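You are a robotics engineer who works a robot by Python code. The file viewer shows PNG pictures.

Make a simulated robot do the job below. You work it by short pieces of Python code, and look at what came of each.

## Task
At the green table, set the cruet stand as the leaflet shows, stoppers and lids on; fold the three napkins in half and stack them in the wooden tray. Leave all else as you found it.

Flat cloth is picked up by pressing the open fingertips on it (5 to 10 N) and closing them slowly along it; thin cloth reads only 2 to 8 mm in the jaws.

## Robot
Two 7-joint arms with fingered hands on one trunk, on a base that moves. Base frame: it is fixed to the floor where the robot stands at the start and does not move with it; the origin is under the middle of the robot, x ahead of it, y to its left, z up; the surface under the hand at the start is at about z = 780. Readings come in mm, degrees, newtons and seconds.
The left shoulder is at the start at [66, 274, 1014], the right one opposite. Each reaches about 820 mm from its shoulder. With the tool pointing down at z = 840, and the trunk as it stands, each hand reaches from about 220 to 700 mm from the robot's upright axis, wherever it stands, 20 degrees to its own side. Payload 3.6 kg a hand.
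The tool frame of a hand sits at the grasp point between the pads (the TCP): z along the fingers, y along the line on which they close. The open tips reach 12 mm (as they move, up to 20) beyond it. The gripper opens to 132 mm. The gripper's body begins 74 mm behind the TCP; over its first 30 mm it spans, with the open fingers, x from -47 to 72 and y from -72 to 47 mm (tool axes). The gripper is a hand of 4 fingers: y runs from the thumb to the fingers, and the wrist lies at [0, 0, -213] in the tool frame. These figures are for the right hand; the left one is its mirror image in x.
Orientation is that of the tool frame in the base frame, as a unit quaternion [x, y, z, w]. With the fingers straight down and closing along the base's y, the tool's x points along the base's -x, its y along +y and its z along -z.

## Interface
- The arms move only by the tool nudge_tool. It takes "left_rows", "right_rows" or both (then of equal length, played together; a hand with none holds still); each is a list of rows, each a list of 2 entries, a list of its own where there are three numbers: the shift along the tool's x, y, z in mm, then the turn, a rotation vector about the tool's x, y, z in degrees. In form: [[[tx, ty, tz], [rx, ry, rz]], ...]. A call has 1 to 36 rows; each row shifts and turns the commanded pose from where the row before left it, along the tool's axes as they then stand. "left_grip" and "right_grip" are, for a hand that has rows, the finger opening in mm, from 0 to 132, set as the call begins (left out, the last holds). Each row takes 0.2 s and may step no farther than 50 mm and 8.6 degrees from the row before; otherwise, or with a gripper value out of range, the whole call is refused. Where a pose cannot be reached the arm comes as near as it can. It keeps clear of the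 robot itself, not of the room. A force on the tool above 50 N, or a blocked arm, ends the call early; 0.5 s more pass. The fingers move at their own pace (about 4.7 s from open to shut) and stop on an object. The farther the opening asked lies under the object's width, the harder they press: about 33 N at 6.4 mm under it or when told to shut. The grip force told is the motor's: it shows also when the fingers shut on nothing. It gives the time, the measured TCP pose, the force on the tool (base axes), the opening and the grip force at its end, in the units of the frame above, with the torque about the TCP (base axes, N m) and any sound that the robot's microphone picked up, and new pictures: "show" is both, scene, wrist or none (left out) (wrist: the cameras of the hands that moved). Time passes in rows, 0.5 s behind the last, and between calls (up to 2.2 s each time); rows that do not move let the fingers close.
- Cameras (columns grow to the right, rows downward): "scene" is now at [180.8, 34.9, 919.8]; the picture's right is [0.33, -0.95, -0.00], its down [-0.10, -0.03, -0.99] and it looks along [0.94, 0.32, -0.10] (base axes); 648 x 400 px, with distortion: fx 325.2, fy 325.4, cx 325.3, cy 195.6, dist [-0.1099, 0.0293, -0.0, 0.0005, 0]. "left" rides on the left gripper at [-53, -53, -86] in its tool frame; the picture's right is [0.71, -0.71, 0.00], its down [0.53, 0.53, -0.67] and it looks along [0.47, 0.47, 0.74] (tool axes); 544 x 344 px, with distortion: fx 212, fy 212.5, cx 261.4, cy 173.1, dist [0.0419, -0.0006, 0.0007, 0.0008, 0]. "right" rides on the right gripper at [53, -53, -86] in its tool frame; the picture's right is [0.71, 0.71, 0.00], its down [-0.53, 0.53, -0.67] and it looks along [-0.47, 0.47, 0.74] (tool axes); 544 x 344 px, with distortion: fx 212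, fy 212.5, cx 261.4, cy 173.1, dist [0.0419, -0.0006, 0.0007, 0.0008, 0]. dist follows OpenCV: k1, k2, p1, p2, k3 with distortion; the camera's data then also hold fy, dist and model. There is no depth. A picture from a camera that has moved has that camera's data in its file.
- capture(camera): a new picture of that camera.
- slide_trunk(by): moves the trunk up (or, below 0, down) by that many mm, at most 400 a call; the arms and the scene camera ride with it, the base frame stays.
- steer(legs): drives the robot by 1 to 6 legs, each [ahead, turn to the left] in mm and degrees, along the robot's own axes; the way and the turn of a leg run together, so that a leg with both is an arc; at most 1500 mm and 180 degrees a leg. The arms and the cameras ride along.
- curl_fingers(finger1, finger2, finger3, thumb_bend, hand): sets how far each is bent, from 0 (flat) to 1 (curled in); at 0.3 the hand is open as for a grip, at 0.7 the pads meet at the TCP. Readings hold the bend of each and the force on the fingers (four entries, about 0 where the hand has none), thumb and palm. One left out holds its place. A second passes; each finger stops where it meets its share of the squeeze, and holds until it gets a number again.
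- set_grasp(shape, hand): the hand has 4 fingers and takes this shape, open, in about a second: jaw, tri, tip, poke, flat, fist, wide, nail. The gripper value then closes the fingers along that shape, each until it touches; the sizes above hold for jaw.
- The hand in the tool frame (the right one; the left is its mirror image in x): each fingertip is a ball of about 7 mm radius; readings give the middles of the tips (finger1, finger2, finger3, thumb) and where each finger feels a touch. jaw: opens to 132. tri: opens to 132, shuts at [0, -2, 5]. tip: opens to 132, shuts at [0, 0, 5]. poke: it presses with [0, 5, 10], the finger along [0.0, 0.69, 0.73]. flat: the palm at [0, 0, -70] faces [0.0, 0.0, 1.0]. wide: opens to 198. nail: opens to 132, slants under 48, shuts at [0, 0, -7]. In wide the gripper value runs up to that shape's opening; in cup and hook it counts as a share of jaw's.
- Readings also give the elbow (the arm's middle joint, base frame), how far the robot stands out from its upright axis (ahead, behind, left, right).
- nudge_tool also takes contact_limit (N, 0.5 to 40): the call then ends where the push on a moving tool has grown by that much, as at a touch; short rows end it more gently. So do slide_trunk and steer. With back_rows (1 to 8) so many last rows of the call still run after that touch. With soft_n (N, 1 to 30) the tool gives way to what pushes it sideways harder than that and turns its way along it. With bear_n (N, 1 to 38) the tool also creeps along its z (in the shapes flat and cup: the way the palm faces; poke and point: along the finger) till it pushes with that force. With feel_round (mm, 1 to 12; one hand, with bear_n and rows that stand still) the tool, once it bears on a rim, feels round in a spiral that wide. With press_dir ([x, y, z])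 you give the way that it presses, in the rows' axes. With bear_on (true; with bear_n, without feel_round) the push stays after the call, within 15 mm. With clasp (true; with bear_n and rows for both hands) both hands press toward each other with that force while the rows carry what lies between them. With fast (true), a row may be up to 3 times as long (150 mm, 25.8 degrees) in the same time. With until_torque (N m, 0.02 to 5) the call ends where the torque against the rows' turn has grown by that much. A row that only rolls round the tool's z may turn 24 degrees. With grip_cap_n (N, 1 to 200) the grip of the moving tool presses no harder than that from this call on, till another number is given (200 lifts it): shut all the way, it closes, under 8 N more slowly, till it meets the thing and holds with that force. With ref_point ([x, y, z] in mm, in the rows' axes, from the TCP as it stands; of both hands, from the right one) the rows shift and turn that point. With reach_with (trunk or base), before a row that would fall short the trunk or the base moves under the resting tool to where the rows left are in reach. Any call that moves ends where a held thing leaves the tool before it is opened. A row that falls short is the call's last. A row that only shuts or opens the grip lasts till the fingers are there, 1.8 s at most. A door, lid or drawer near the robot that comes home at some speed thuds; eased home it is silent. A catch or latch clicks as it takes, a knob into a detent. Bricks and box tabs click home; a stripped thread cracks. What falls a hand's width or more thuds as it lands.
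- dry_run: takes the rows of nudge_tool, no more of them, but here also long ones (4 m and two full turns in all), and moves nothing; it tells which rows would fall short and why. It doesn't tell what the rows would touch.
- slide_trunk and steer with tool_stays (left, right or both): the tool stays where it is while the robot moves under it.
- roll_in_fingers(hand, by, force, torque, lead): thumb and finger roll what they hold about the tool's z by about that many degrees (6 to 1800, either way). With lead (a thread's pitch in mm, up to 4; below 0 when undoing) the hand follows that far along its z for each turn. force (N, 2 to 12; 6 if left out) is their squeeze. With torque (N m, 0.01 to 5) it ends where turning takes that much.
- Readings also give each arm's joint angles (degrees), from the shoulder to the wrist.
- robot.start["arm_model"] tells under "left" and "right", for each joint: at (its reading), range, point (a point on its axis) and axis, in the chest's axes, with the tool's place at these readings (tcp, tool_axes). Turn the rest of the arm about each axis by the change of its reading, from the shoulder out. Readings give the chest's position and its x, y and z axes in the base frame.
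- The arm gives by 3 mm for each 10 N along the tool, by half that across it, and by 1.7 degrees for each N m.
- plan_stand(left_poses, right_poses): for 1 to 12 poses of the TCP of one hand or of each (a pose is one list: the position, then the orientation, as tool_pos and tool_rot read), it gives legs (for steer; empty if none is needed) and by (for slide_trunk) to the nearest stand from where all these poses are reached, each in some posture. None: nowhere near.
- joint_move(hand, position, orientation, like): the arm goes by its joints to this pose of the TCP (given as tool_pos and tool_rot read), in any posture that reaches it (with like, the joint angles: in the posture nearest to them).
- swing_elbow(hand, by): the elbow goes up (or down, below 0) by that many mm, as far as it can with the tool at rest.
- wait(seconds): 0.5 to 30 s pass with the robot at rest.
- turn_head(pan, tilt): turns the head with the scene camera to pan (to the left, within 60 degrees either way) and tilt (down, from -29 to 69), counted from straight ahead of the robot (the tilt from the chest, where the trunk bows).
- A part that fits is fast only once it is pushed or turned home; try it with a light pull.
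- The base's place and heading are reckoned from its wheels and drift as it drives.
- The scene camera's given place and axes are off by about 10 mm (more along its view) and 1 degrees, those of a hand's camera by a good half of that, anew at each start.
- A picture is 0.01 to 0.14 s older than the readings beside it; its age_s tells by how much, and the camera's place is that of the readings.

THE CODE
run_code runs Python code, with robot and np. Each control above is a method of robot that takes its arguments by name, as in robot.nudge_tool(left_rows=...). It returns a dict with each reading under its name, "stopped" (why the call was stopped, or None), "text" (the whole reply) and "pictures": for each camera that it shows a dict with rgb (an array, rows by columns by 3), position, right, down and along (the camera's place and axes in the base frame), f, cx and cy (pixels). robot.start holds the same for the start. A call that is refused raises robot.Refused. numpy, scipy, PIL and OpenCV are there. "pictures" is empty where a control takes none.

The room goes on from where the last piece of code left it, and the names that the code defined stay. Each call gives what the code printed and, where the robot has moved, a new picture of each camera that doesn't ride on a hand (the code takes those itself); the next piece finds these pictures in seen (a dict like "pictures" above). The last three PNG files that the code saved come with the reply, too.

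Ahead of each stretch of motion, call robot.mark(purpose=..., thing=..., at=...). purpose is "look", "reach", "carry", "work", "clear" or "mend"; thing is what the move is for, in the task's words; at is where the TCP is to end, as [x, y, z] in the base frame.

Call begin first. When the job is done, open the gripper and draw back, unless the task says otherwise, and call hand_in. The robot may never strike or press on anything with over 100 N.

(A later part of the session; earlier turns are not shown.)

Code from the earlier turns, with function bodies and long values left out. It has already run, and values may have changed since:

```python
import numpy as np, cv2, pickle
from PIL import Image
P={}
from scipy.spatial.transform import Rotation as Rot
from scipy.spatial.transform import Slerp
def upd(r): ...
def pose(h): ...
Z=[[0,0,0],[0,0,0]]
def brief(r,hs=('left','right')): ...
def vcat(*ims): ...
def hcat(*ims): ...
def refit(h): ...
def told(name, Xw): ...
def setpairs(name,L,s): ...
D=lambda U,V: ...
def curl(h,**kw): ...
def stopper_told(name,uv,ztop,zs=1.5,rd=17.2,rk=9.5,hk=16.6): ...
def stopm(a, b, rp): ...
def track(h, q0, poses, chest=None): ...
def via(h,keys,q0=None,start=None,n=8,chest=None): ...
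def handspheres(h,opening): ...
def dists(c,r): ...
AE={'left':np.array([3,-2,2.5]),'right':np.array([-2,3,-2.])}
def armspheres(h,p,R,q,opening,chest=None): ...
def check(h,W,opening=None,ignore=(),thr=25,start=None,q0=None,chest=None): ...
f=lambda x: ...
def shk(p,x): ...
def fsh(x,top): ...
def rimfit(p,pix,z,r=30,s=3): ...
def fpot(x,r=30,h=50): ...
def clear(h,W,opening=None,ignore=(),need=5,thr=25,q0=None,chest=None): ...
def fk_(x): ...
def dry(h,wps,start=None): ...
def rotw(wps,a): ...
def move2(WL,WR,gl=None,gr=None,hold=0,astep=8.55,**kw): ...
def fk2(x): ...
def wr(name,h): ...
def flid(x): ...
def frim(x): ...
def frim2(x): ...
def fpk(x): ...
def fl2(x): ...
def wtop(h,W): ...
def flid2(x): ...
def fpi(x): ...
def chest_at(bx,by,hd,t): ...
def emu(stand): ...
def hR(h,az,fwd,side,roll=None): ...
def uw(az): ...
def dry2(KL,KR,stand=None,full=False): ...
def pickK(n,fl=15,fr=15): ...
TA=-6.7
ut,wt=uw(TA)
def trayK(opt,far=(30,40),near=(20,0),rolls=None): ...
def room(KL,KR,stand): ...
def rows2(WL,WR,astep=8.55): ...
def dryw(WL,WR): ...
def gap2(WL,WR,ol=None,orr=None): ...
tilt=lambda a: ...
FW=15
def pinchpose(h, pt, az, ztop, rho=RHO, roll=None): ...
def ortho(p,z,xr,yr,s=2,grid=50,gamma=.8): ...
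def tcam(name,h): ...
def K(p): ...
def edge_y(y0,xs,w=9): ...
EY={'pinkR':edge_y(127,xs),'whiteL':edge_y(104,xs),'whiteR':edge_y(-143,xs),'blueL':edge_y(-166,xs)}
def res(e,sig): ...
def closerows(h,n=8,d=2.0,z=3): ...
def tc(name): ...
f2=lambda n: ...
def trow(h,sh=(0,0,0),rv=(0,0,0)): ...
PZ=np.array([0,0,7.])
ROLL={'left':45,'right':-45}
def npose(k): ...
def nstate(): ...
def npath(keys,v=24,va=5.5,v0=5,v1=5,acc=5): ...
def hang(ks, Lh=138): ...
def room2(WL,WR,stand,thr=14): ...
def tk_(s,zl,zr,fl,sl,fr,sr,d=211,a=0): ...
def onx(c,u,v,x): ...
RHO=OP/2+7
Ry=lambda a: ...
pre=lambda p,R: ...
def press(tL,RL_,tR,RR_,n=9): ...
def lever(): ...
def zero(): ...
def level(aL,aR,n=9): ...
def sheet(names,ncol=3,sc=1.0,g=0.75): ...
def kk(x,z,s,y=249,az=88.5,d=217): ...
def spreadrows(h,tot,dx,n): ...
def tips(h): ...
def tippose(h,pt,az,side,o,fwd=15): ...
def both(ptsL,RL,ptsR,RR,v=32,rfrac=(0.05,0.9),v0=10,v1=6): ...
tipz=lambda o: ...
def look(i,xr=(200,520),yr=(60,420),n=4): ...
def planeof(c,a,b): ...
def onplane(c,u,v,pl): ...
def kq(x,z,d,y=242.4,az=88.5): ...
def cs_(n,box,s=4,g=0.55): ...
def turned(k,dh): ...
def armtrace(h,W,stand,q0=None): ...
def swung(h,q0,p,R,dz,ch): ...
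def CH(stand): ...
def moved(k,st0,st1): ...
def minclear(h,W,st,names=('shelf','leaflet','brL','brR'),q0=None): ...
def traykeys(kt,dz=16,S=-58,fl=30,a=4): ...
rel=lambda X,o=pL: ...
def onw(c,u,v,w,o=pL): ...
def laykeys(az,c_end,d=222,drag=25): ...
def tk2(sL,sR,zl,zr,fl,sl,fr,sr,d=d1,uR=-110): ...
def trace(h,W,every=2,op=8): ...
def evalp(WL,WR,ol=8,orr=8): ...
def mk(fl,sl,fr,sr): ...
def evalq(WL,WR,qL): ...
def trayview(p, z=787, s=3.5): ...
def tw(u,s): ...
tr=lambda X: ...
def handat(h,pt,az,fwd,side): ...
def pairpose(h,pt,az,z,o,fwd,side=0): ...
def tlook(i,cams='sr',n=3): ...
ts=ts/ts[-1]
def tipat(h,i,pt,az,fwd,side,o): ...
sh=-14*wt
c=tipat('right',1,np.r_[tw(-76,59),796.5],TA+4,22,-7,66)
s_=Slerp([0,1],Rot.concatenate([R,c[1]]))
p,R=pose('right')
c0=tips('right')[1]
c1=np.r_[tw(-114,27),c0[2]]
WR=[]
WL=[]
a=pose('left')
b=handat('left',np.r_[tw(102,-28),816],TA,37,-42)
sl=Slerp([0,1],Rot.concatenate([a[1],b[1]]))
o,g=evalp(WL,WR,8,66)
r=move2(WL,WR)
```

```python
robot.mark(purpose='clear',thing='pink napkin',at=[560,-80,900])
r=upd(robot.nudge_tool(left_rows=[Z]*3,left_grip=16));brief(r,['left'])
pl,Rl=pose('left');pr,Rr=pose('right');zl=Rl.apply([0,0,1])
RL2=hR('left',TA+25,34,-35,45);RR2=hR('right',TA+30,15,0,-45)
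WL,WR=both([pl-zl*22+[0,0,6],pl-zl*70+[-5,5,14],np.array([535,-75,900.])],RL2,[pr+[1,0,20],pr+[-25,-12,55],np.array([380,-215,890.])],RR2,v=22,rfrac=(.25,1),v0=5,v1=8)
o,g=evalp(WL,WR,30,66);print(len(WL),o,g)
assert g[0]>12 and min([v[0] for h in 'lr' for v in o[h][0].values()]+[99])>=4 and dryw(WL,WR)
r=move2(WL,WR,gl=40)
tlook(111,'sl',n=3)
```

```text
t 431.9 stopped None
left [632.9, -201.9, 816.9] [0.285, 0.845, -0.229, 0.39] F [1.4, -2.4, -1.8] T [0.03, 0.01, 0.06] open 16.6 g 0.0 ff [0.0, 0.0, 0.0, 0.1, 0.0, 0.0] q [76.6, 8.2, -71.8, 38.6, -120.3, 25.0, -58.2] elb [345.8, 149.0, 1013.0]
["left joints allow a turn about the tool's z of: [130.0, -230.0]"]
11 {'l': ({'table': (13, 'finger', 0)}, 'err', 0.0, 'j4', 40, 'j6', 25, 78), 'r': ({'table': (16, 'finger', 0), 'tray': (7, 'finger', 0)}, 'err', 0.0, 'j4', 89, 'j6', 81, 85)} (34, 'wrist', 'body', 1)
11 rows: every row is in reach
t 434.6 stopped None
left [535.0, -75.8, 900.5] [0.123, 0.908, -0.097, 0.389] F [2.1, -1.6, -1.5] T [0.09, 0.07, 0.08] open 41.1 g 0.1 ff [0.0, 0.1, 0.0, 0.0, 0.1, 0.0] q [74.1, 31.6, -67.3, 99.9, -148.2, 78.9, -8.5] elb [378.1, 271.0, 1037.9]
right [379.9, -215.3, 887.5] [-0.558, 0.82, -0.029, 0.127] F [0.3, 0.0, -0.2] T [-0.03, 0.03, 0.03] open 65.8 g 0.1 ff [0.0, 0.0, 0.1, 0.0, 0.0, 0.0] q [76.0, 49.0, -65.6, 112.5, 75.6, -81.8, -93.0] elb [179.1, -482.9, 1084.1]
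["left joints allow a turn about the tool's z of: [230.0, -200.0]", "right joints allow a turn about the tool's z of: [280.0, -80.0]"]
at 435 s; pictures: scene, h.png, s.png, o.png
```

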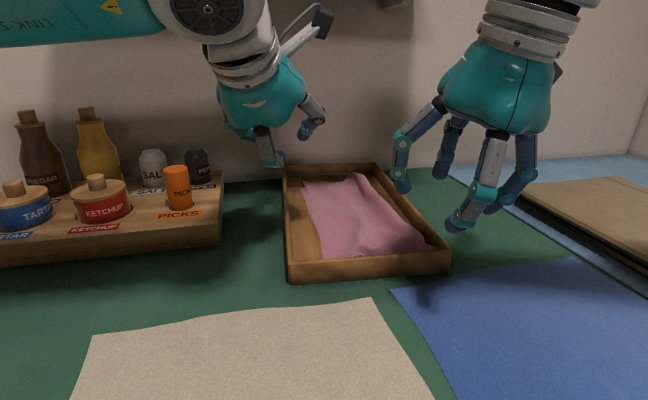

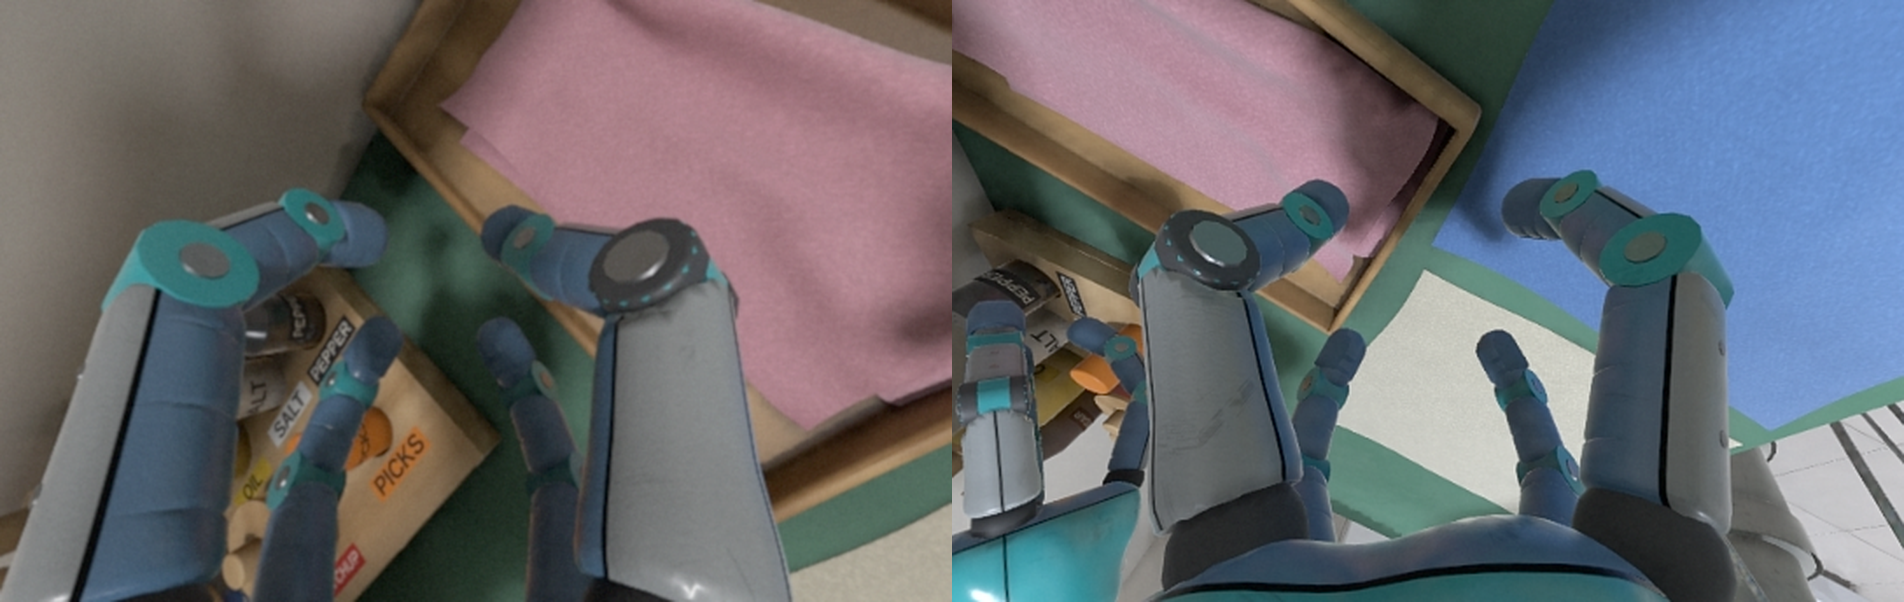

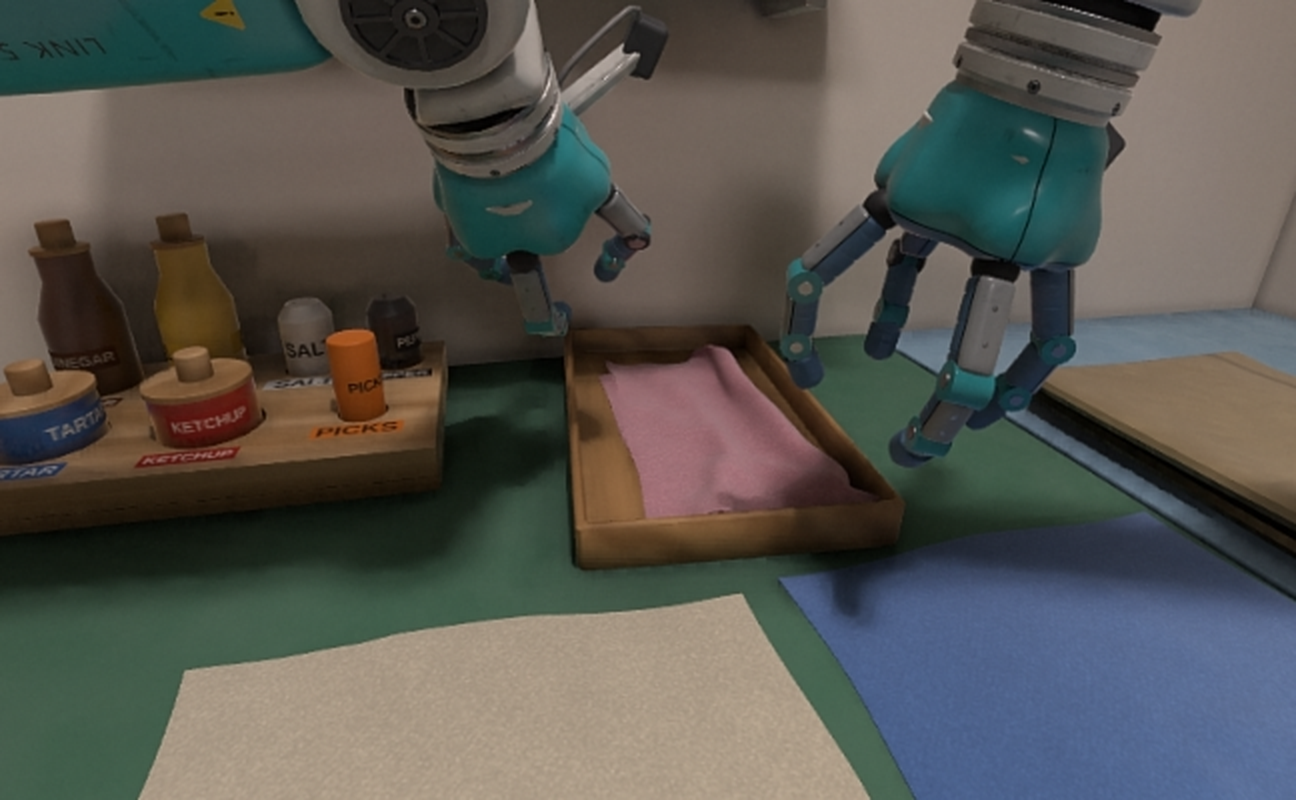

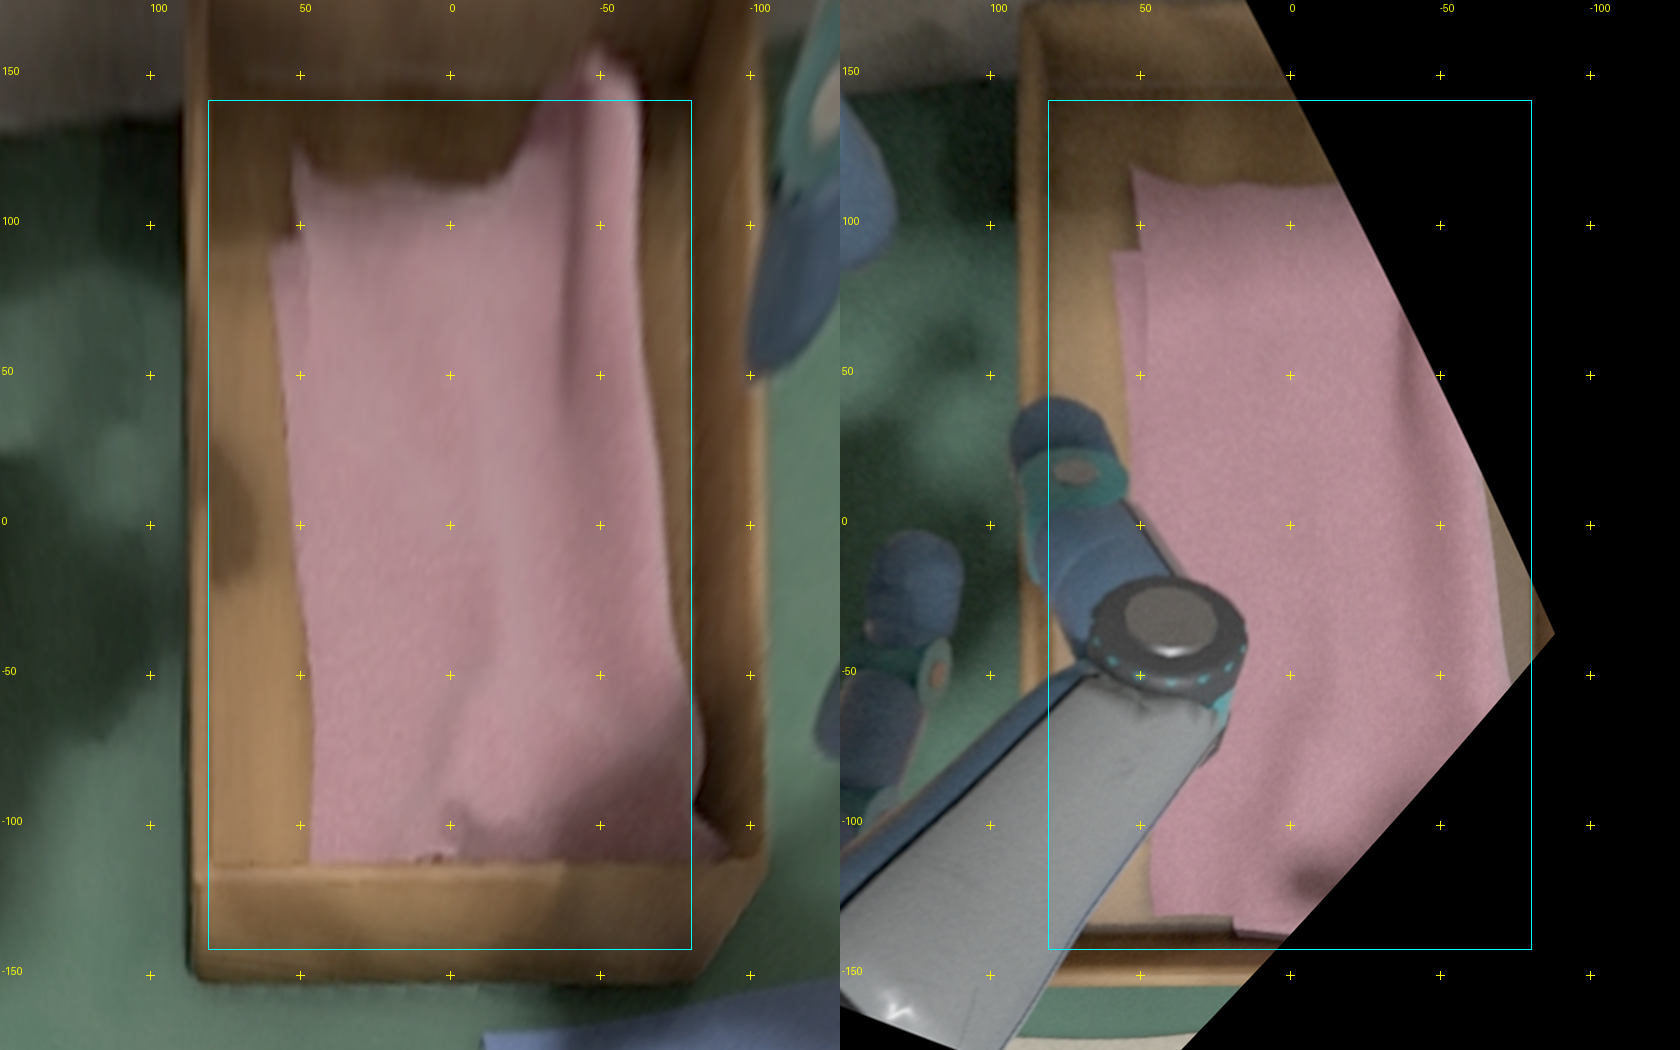

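```python
import inspect
print(PZ,ROLL,RHO,FW)
for k,v in EY.items():print(k,np.round(v,1) if not callable(v) else v)
look(112,(80,720),(-460,200),n=3)
```

```text
[0. 0. 7.] {'left': 45, 'right': -45} 57.0 15
pinkR [132.4 131.3 130.2 128.6 127.2 125.5 124.6 123.3 122.4 122.  121.8 122.  122.6 123.3 123.9 124.5 125.  125.6 125.9 125.9 125.9]
whiteL [108.4 108.5 108.3 108.4 108.  107.9 107.9 107.4 106.8 106.1 104.4 103.6 102.9 101.9 101.4 101.4 101.7 102.  102.2 103.6 104.5]
whiteR [-138.2 -139.1 -140.  -141.2 -142.7 -144.2 -145.4 -146.7 -147.1 -148.3 -148.2 -147.8 -147.  -146.7 -145.6 -145.1 -144.5 -143.8 -143.9 -144.1 -144. ]
blueL [-161.8 -161.9 -162.1 -162.1 -162.1 -162.1 -162.  -163.1 -163.6 -163.7 -165.7 -165.6 -167.9 -167.6 -168.6 -169.2 -168.2 -168.1 -167.5 -167.5 -166.5]
at 435 s; pictures: h.png, s.png, o.png
```

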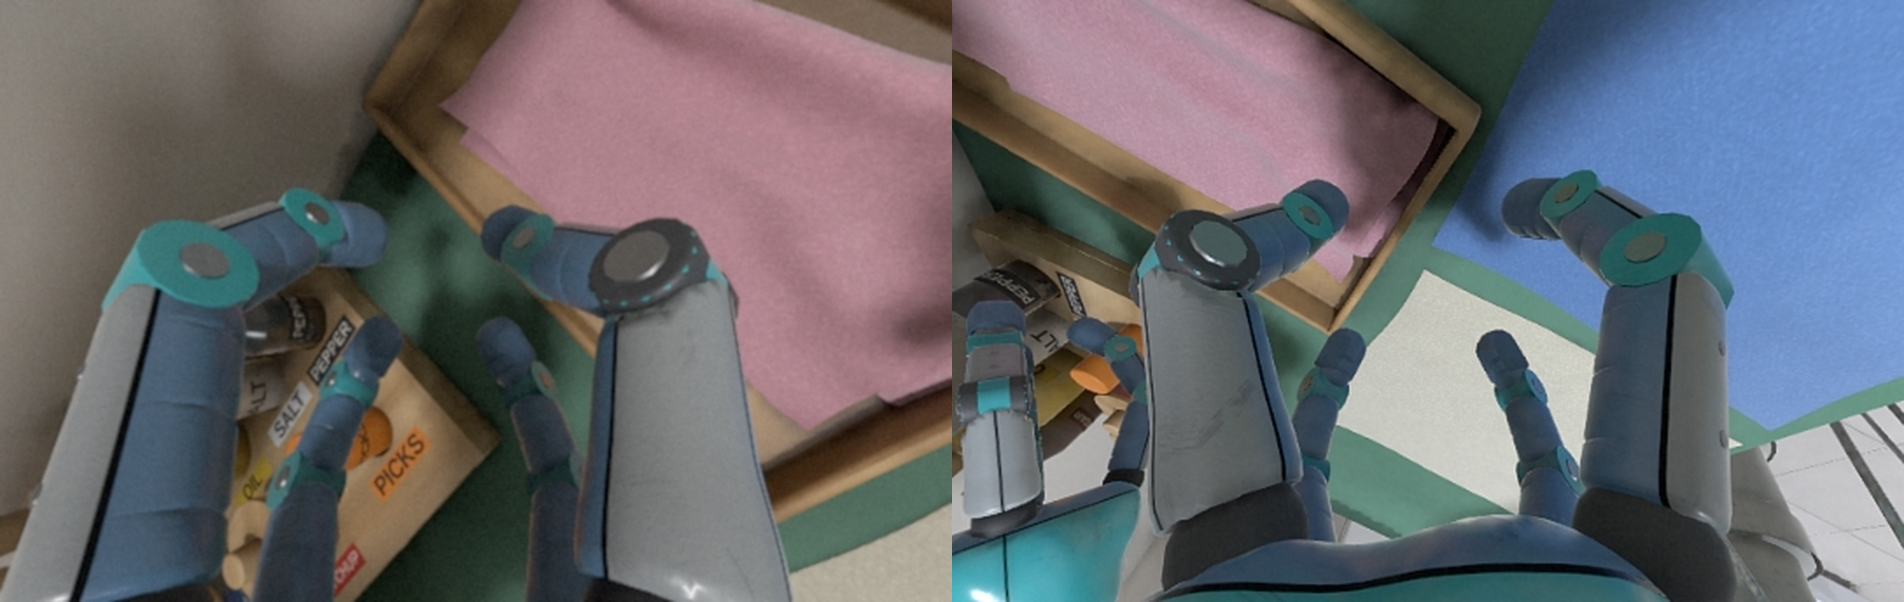

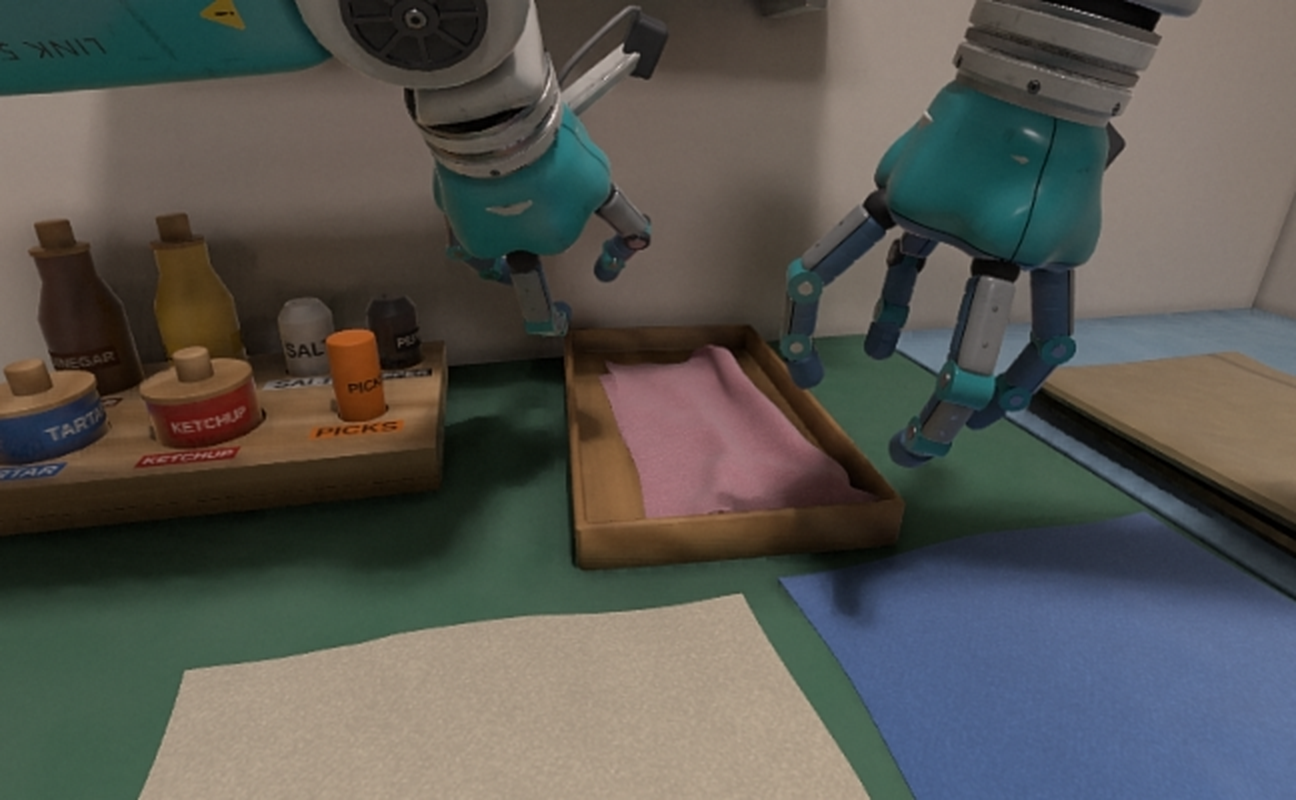

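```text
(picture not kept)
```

```python
import linecache
g=lambda n:Image.fromarray((255*(P[n]['rgb']/255.)**0.8).astype(np.uint8)).resize((816,516),Image.LANCZOS)
vcat(hcat(g('l88'),g('r88')),hcat(g('l89'),g('r89')),hcat(g('l90'),g('r90'))).save('a.png')
vcat(hcat(g('l75'),g('r75')),hcat(g('l96'),g('l97'))).save('b.png')
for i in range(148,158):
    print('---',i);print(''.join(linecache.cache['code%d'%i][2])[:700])
```

```text
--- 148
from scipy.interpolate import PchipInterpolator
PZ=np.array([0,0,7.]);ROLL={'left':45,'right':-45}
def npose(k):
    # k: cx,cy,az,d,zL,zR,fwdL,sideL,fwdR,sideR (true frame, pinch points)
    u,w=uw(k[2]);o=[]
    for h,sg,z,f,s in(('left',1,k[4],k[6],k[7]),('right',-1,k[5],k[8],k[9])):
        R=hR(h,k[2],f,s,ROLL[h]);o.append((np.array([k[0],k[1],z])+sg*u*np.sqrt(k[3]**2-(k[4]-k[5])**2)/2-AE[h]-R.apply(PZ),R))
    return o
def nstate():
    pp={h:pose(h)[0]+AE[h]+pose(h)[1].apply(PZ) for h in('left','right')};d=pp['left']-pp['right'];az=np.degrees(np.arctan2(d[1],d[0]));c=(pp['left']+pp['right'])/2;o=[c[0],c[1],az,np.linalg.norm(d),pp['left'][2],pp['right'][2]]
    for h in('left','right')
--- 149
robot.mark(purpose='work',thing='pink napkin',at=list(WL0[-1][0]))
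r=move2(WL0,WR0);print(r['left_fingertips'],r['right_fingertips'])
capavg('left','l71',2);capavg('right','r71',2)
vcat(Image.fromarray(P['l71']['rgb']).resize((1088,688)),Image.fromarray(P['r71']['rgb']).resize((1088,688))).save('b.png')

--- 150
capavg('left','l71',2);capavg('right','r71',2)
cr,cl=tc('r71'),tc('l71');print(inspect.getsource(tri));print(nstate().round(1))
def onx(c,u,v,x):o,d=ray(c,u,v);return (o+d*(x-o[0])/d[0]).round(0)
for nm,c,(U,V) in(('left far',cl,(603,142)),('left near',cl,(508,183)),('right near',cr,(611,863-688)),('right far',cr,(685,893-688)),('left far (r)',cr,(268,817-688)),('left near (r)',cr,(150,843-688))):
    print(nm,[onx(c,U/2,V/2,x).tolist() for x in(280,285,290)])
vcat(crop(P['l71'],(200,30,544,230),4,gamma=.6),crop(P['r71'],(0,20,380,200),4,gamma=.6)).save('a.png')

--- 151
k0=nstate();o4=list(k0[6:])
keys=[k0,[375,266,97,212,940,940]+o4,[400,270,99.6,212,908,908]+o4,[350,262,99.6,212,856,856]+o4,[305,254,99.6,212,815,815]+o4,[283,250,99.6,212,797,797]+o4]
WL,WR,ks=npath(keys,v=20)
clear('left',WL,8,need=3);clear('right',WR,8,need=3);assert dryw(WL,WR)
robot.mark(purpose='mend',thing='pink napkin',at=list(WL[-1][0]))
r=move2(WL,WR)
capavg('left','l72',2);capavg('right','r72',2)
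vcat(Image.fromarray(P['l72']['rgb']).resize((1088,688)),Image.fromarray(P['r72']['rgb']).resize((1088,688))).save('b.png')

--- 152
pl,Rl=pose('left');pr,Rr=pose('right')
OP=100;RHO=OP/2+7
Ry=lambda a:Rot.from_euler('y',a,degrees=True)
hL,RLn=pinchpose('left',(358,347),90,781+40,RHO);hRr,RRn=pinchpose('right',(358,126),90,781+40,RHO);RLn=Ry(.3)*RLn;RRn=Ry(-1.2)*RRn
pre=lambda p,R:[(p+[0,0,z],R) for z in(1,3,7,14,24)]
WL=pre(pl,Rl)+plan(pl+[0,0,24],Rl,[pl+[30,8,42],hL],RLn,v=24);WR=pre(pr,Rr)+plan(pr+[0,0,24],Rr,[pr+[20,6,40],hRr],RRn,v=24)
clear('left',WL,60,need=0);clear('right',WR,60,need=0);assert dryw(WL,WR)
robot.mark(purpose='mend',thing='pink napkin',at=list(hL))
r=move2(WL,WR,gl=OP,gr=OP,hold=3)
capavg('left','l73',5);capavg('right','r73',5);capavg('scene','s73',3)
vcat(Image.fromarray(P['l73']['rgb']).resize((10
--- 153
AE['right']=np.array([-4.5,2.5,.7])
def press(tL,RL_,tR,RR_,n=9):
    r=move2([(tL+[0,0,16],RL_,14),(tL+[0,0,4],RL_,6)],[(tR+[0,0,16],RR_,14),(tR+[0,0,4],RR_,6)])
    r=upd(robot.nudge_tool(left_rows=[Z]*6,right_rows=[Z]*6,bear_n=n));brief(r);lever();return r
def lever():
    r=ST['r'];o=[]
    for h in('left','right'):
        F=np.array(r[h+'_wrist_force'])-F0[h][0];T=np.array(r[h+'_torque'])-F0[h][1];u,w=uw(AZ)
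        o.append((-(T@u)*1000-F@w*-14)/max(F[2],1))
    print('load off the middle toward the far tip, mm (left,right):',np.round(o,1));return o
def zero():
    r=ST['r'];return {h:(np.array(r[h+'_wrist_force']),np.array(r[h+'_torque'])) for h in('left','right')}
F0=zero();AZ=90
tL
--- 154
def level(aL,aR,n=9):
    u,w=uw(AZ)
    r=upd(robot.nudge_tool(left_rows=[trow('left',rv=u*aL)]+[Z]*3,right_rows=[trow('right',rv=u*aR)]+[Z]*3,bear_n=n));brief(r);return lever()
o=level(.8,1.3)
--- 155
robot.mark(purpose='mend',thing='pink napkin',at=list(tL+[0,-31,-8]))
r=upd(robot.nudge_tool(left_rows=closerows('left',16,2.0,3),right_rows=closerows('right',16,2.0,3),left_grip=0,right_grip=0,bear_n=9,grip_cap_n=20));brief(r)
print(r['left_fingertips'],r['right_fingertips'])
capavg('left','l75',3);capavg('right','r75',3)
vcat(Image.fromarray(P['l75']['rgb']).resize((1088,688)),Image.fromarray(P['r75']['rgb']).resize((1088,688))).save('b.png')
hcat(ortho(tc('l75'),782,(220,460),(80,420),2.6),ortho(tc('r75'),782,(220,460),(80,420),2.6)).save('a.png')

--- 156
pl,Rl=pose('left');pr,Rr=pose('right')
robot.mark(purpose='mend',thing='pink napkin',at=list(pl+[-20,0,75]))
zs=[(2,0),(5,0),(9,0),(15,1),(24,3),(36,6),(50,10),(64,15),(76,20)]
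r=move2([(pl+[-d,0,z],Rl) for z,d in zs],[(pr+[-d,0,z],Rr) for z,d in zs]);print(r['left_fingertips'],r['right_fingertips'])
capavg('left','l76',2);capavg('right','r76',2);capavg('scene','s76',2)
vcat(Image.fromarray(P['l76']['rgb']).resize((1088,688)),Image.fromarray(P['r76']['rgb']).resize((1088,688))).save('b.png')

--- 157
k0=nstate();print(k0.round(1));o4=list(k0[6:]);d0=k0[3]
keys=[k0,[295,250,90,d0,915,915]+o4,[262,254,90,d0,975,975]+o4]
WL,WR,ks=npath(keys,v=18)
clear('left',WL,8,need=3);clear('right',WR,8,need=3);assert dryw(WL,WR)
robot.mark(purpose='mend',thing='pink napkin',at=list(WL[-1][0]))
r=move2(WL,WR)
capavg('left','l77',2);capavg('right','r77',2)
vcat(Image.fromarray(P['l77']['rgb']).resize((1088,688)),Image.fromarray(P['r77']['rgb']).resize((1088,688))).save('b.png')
at 435 s; pictures: a.png, b.png
```

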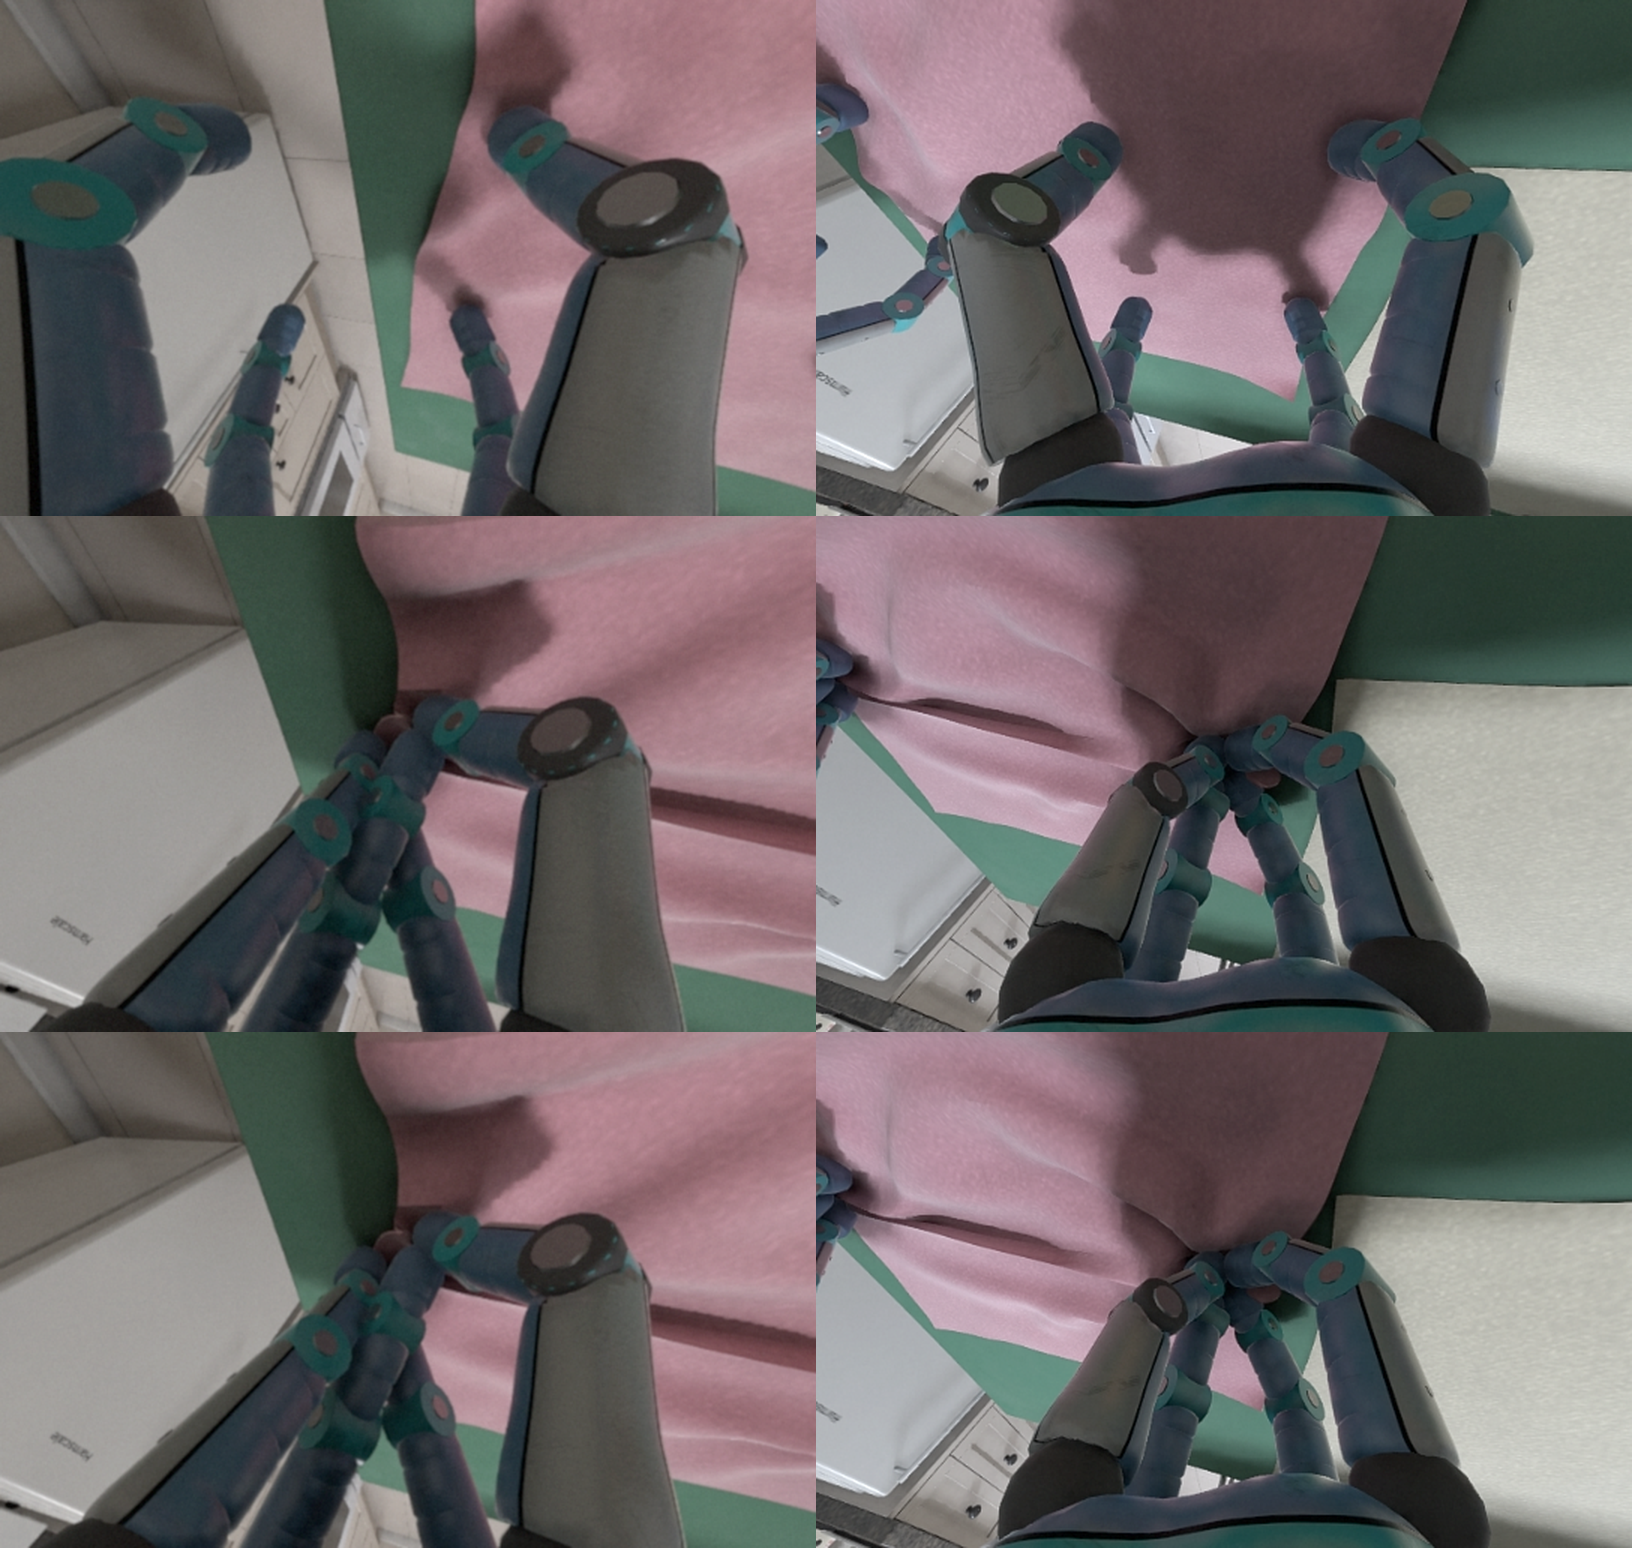

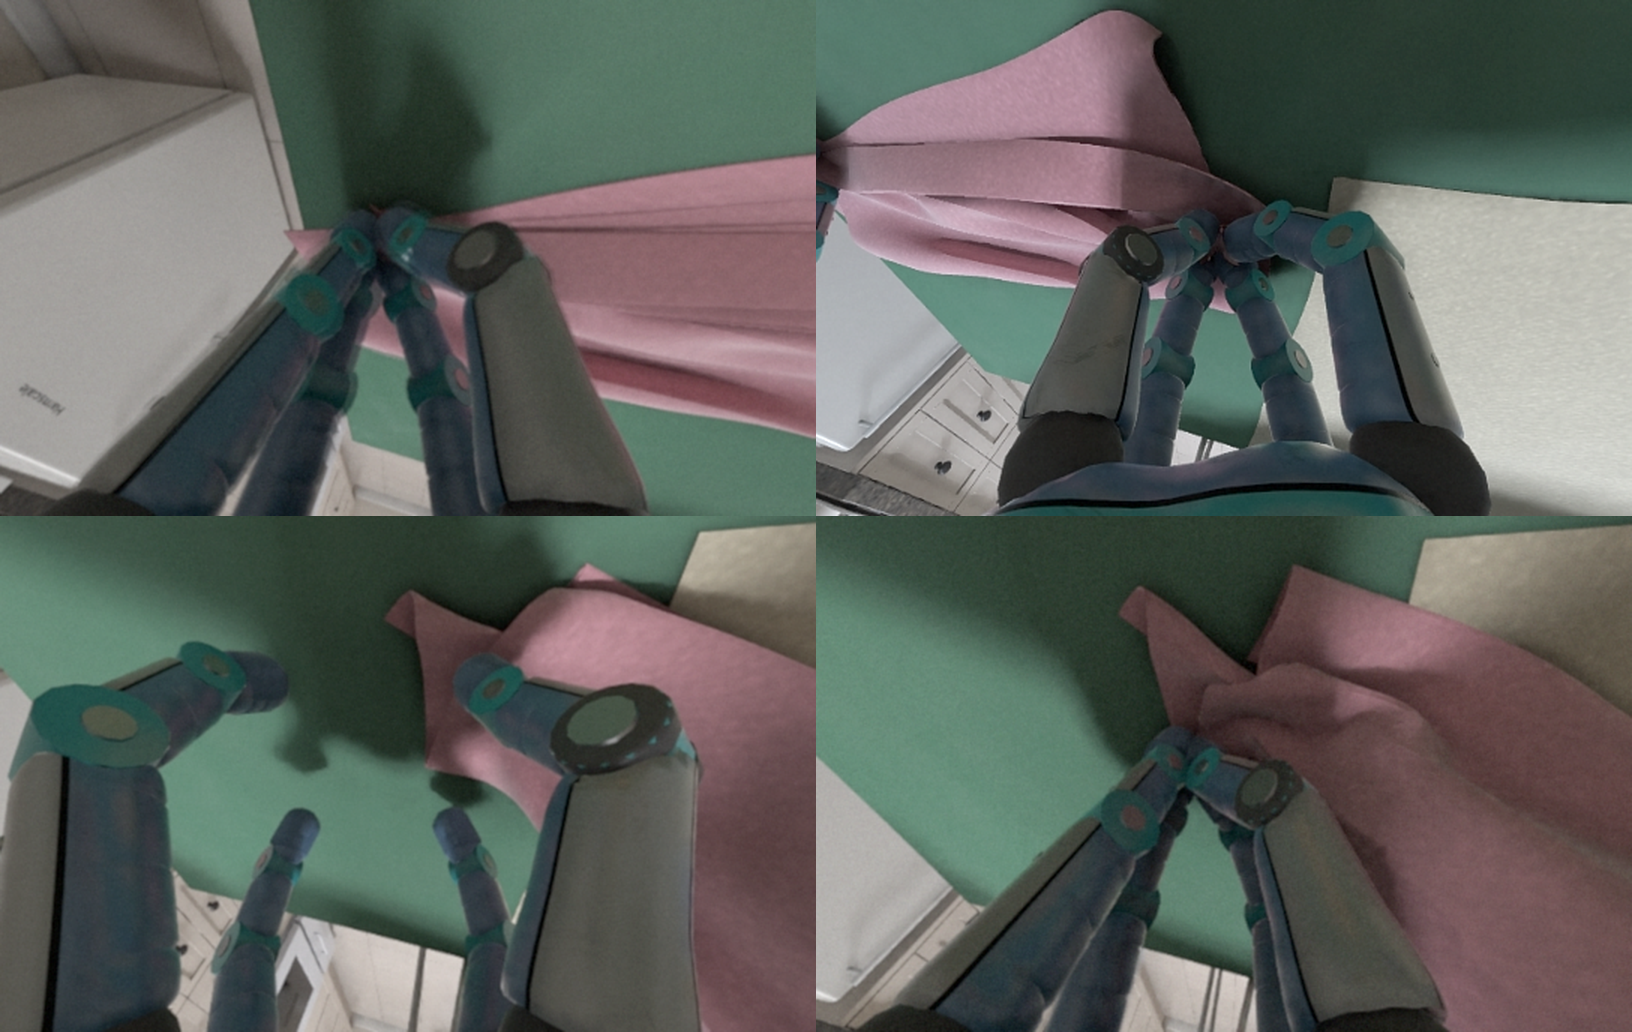

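```python
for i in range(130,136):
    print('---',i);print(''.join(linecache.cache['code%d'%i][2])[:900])
g=lambda n:Image.fromarray((255*(P[n]['rgb']/255.)**0.75).astype(np.uint8)).resize((816,516),Image.LANCZOS)
vcat(hcat(g('l61'),g('r61')),hcat(g('l62'),g('r62')),hcat(g('l63'),g('r63'))).save('a.png')
vcat(hcat(g('l66'),g('r66')),hcat(g('l67'),g('r67')),hcat(g('l68'),g('r68'))).save('b.png')
vcat(hcat(g('l69'),g('r69')),hcat(g('l70'),g('r70')),hcat(g('l71'),g('r71'))).save('c.png')
```

```text
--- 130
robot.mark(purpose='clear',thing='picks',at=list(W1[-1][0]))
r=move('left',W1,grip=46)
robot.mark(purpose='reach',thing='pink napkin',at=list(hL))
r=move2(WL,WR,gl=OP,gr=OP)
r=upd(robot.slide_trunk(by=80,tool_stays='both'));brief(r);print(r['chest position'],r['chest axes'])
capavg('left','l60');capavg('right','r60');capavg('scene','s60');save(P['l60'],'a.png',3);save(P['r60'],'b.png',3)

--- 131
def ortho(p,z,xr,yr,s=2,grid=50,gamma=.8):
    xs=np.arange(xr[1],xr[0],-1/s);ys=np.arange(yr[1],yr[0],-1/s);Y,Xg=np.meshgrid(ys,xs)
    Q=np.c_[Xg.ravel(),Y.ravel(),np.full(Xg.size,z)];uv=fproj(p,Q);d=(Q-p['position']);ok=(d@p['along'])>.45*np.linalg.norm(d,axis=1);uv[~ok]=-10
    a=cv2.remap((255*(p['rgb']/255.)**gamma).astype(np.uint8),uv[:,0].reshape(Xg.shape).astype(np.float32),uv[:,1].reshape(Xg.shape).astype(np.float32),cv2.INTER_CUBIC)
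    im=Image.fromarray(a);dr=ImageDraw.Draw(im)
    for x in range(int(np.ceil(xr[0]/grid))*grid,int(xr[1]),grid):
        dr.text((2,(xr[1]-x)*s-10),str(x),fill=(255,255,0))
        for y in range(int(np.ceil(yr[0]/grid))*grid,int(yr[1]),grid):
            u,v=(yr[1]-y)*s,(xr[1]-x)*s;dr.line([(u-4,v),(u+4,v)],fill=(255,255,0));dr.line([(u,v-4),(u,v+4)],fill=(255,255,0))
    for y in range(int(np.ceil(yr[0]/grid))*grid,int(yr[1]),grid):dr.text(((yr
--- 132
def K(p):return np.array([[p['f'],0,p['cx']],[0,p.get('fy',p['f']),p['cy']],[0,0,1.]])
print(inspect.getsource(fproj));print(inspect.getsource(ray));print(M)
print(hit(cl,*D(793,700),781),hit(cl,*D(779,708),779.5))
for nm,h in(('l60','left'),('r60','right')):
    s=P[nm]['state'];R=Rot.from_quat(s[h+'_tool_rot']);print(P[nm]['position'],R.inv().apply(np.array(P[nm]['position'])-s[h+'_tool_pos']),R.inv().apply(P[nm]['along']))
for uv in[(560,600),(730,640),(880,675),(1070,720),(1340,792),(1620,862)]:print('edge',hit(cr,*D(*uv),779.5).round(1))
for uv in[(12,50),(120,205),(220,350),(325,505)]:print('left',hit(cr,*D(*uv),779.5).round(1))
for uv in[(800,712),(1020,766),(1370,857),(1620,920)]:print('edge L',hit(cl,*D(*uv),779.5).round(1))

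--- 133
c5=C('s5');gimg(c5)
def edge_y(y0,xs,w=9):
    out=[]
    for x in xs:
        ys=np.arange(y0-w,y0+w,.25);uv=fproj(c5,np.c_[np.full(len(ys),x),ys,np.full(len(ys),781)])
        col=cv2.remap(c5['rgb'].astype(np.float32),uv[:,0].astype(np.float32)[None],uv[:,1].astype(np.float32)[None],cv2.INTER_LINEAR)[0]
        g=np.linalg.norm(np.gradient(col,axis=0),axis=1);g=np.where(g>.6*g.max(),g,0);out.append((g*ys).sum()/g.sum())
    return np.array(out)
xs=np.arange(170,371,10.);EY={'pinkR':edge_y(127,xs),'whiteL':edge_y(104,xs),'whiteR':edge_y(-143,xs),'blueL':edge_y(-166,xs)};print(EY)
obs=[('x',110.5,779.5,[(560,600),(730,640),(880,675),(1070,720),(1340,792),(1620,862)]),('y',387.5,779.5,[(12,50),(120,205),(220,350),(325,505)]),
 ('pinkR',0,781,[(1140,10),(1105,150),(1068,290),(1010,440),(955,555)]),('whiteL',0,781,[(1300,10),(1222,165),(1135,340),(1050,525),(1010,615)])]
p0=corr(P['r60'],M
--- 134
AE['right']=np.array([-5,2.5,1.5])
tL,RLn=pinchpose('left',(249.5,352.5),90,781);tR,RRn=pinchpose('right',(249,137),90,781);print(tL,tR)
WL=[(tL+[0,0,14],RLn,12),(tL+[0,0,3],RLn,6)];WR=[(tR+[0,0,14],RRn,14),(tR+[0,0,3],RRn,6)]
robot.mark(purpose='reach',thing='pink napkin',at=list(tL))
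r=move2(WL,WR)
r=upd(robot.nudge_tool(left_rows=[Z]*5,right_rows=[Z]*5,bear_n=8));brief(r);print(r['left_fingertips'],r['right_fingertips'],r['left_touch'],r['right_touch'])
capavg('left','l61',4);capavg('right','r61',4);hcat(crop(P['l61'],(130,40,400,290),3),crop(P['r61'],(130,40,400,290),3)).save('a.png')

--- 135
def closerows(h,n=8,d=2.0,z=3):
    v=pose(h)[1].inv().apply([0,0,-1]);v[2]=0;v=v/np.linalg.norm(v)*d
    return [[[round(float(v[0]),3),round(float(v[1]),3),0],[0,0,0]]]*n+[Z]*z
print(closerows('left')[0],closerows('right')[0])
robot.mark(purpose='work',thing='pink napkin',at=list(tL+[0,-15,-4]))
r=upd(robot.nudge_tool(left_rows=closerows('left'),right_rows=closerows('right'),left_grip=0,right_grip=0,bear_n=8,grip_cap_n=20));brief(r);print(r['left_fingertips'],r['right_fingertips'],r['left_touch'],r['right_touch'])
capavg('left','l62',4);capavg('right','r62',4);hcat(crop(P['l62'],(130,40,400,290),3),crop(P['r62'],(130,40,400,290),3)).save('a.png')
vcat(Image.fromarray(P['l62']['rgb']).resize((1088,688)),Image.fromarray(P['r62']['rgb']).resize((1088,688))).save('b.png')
at 435 s; pictures: a.png, b.png, c.png
```

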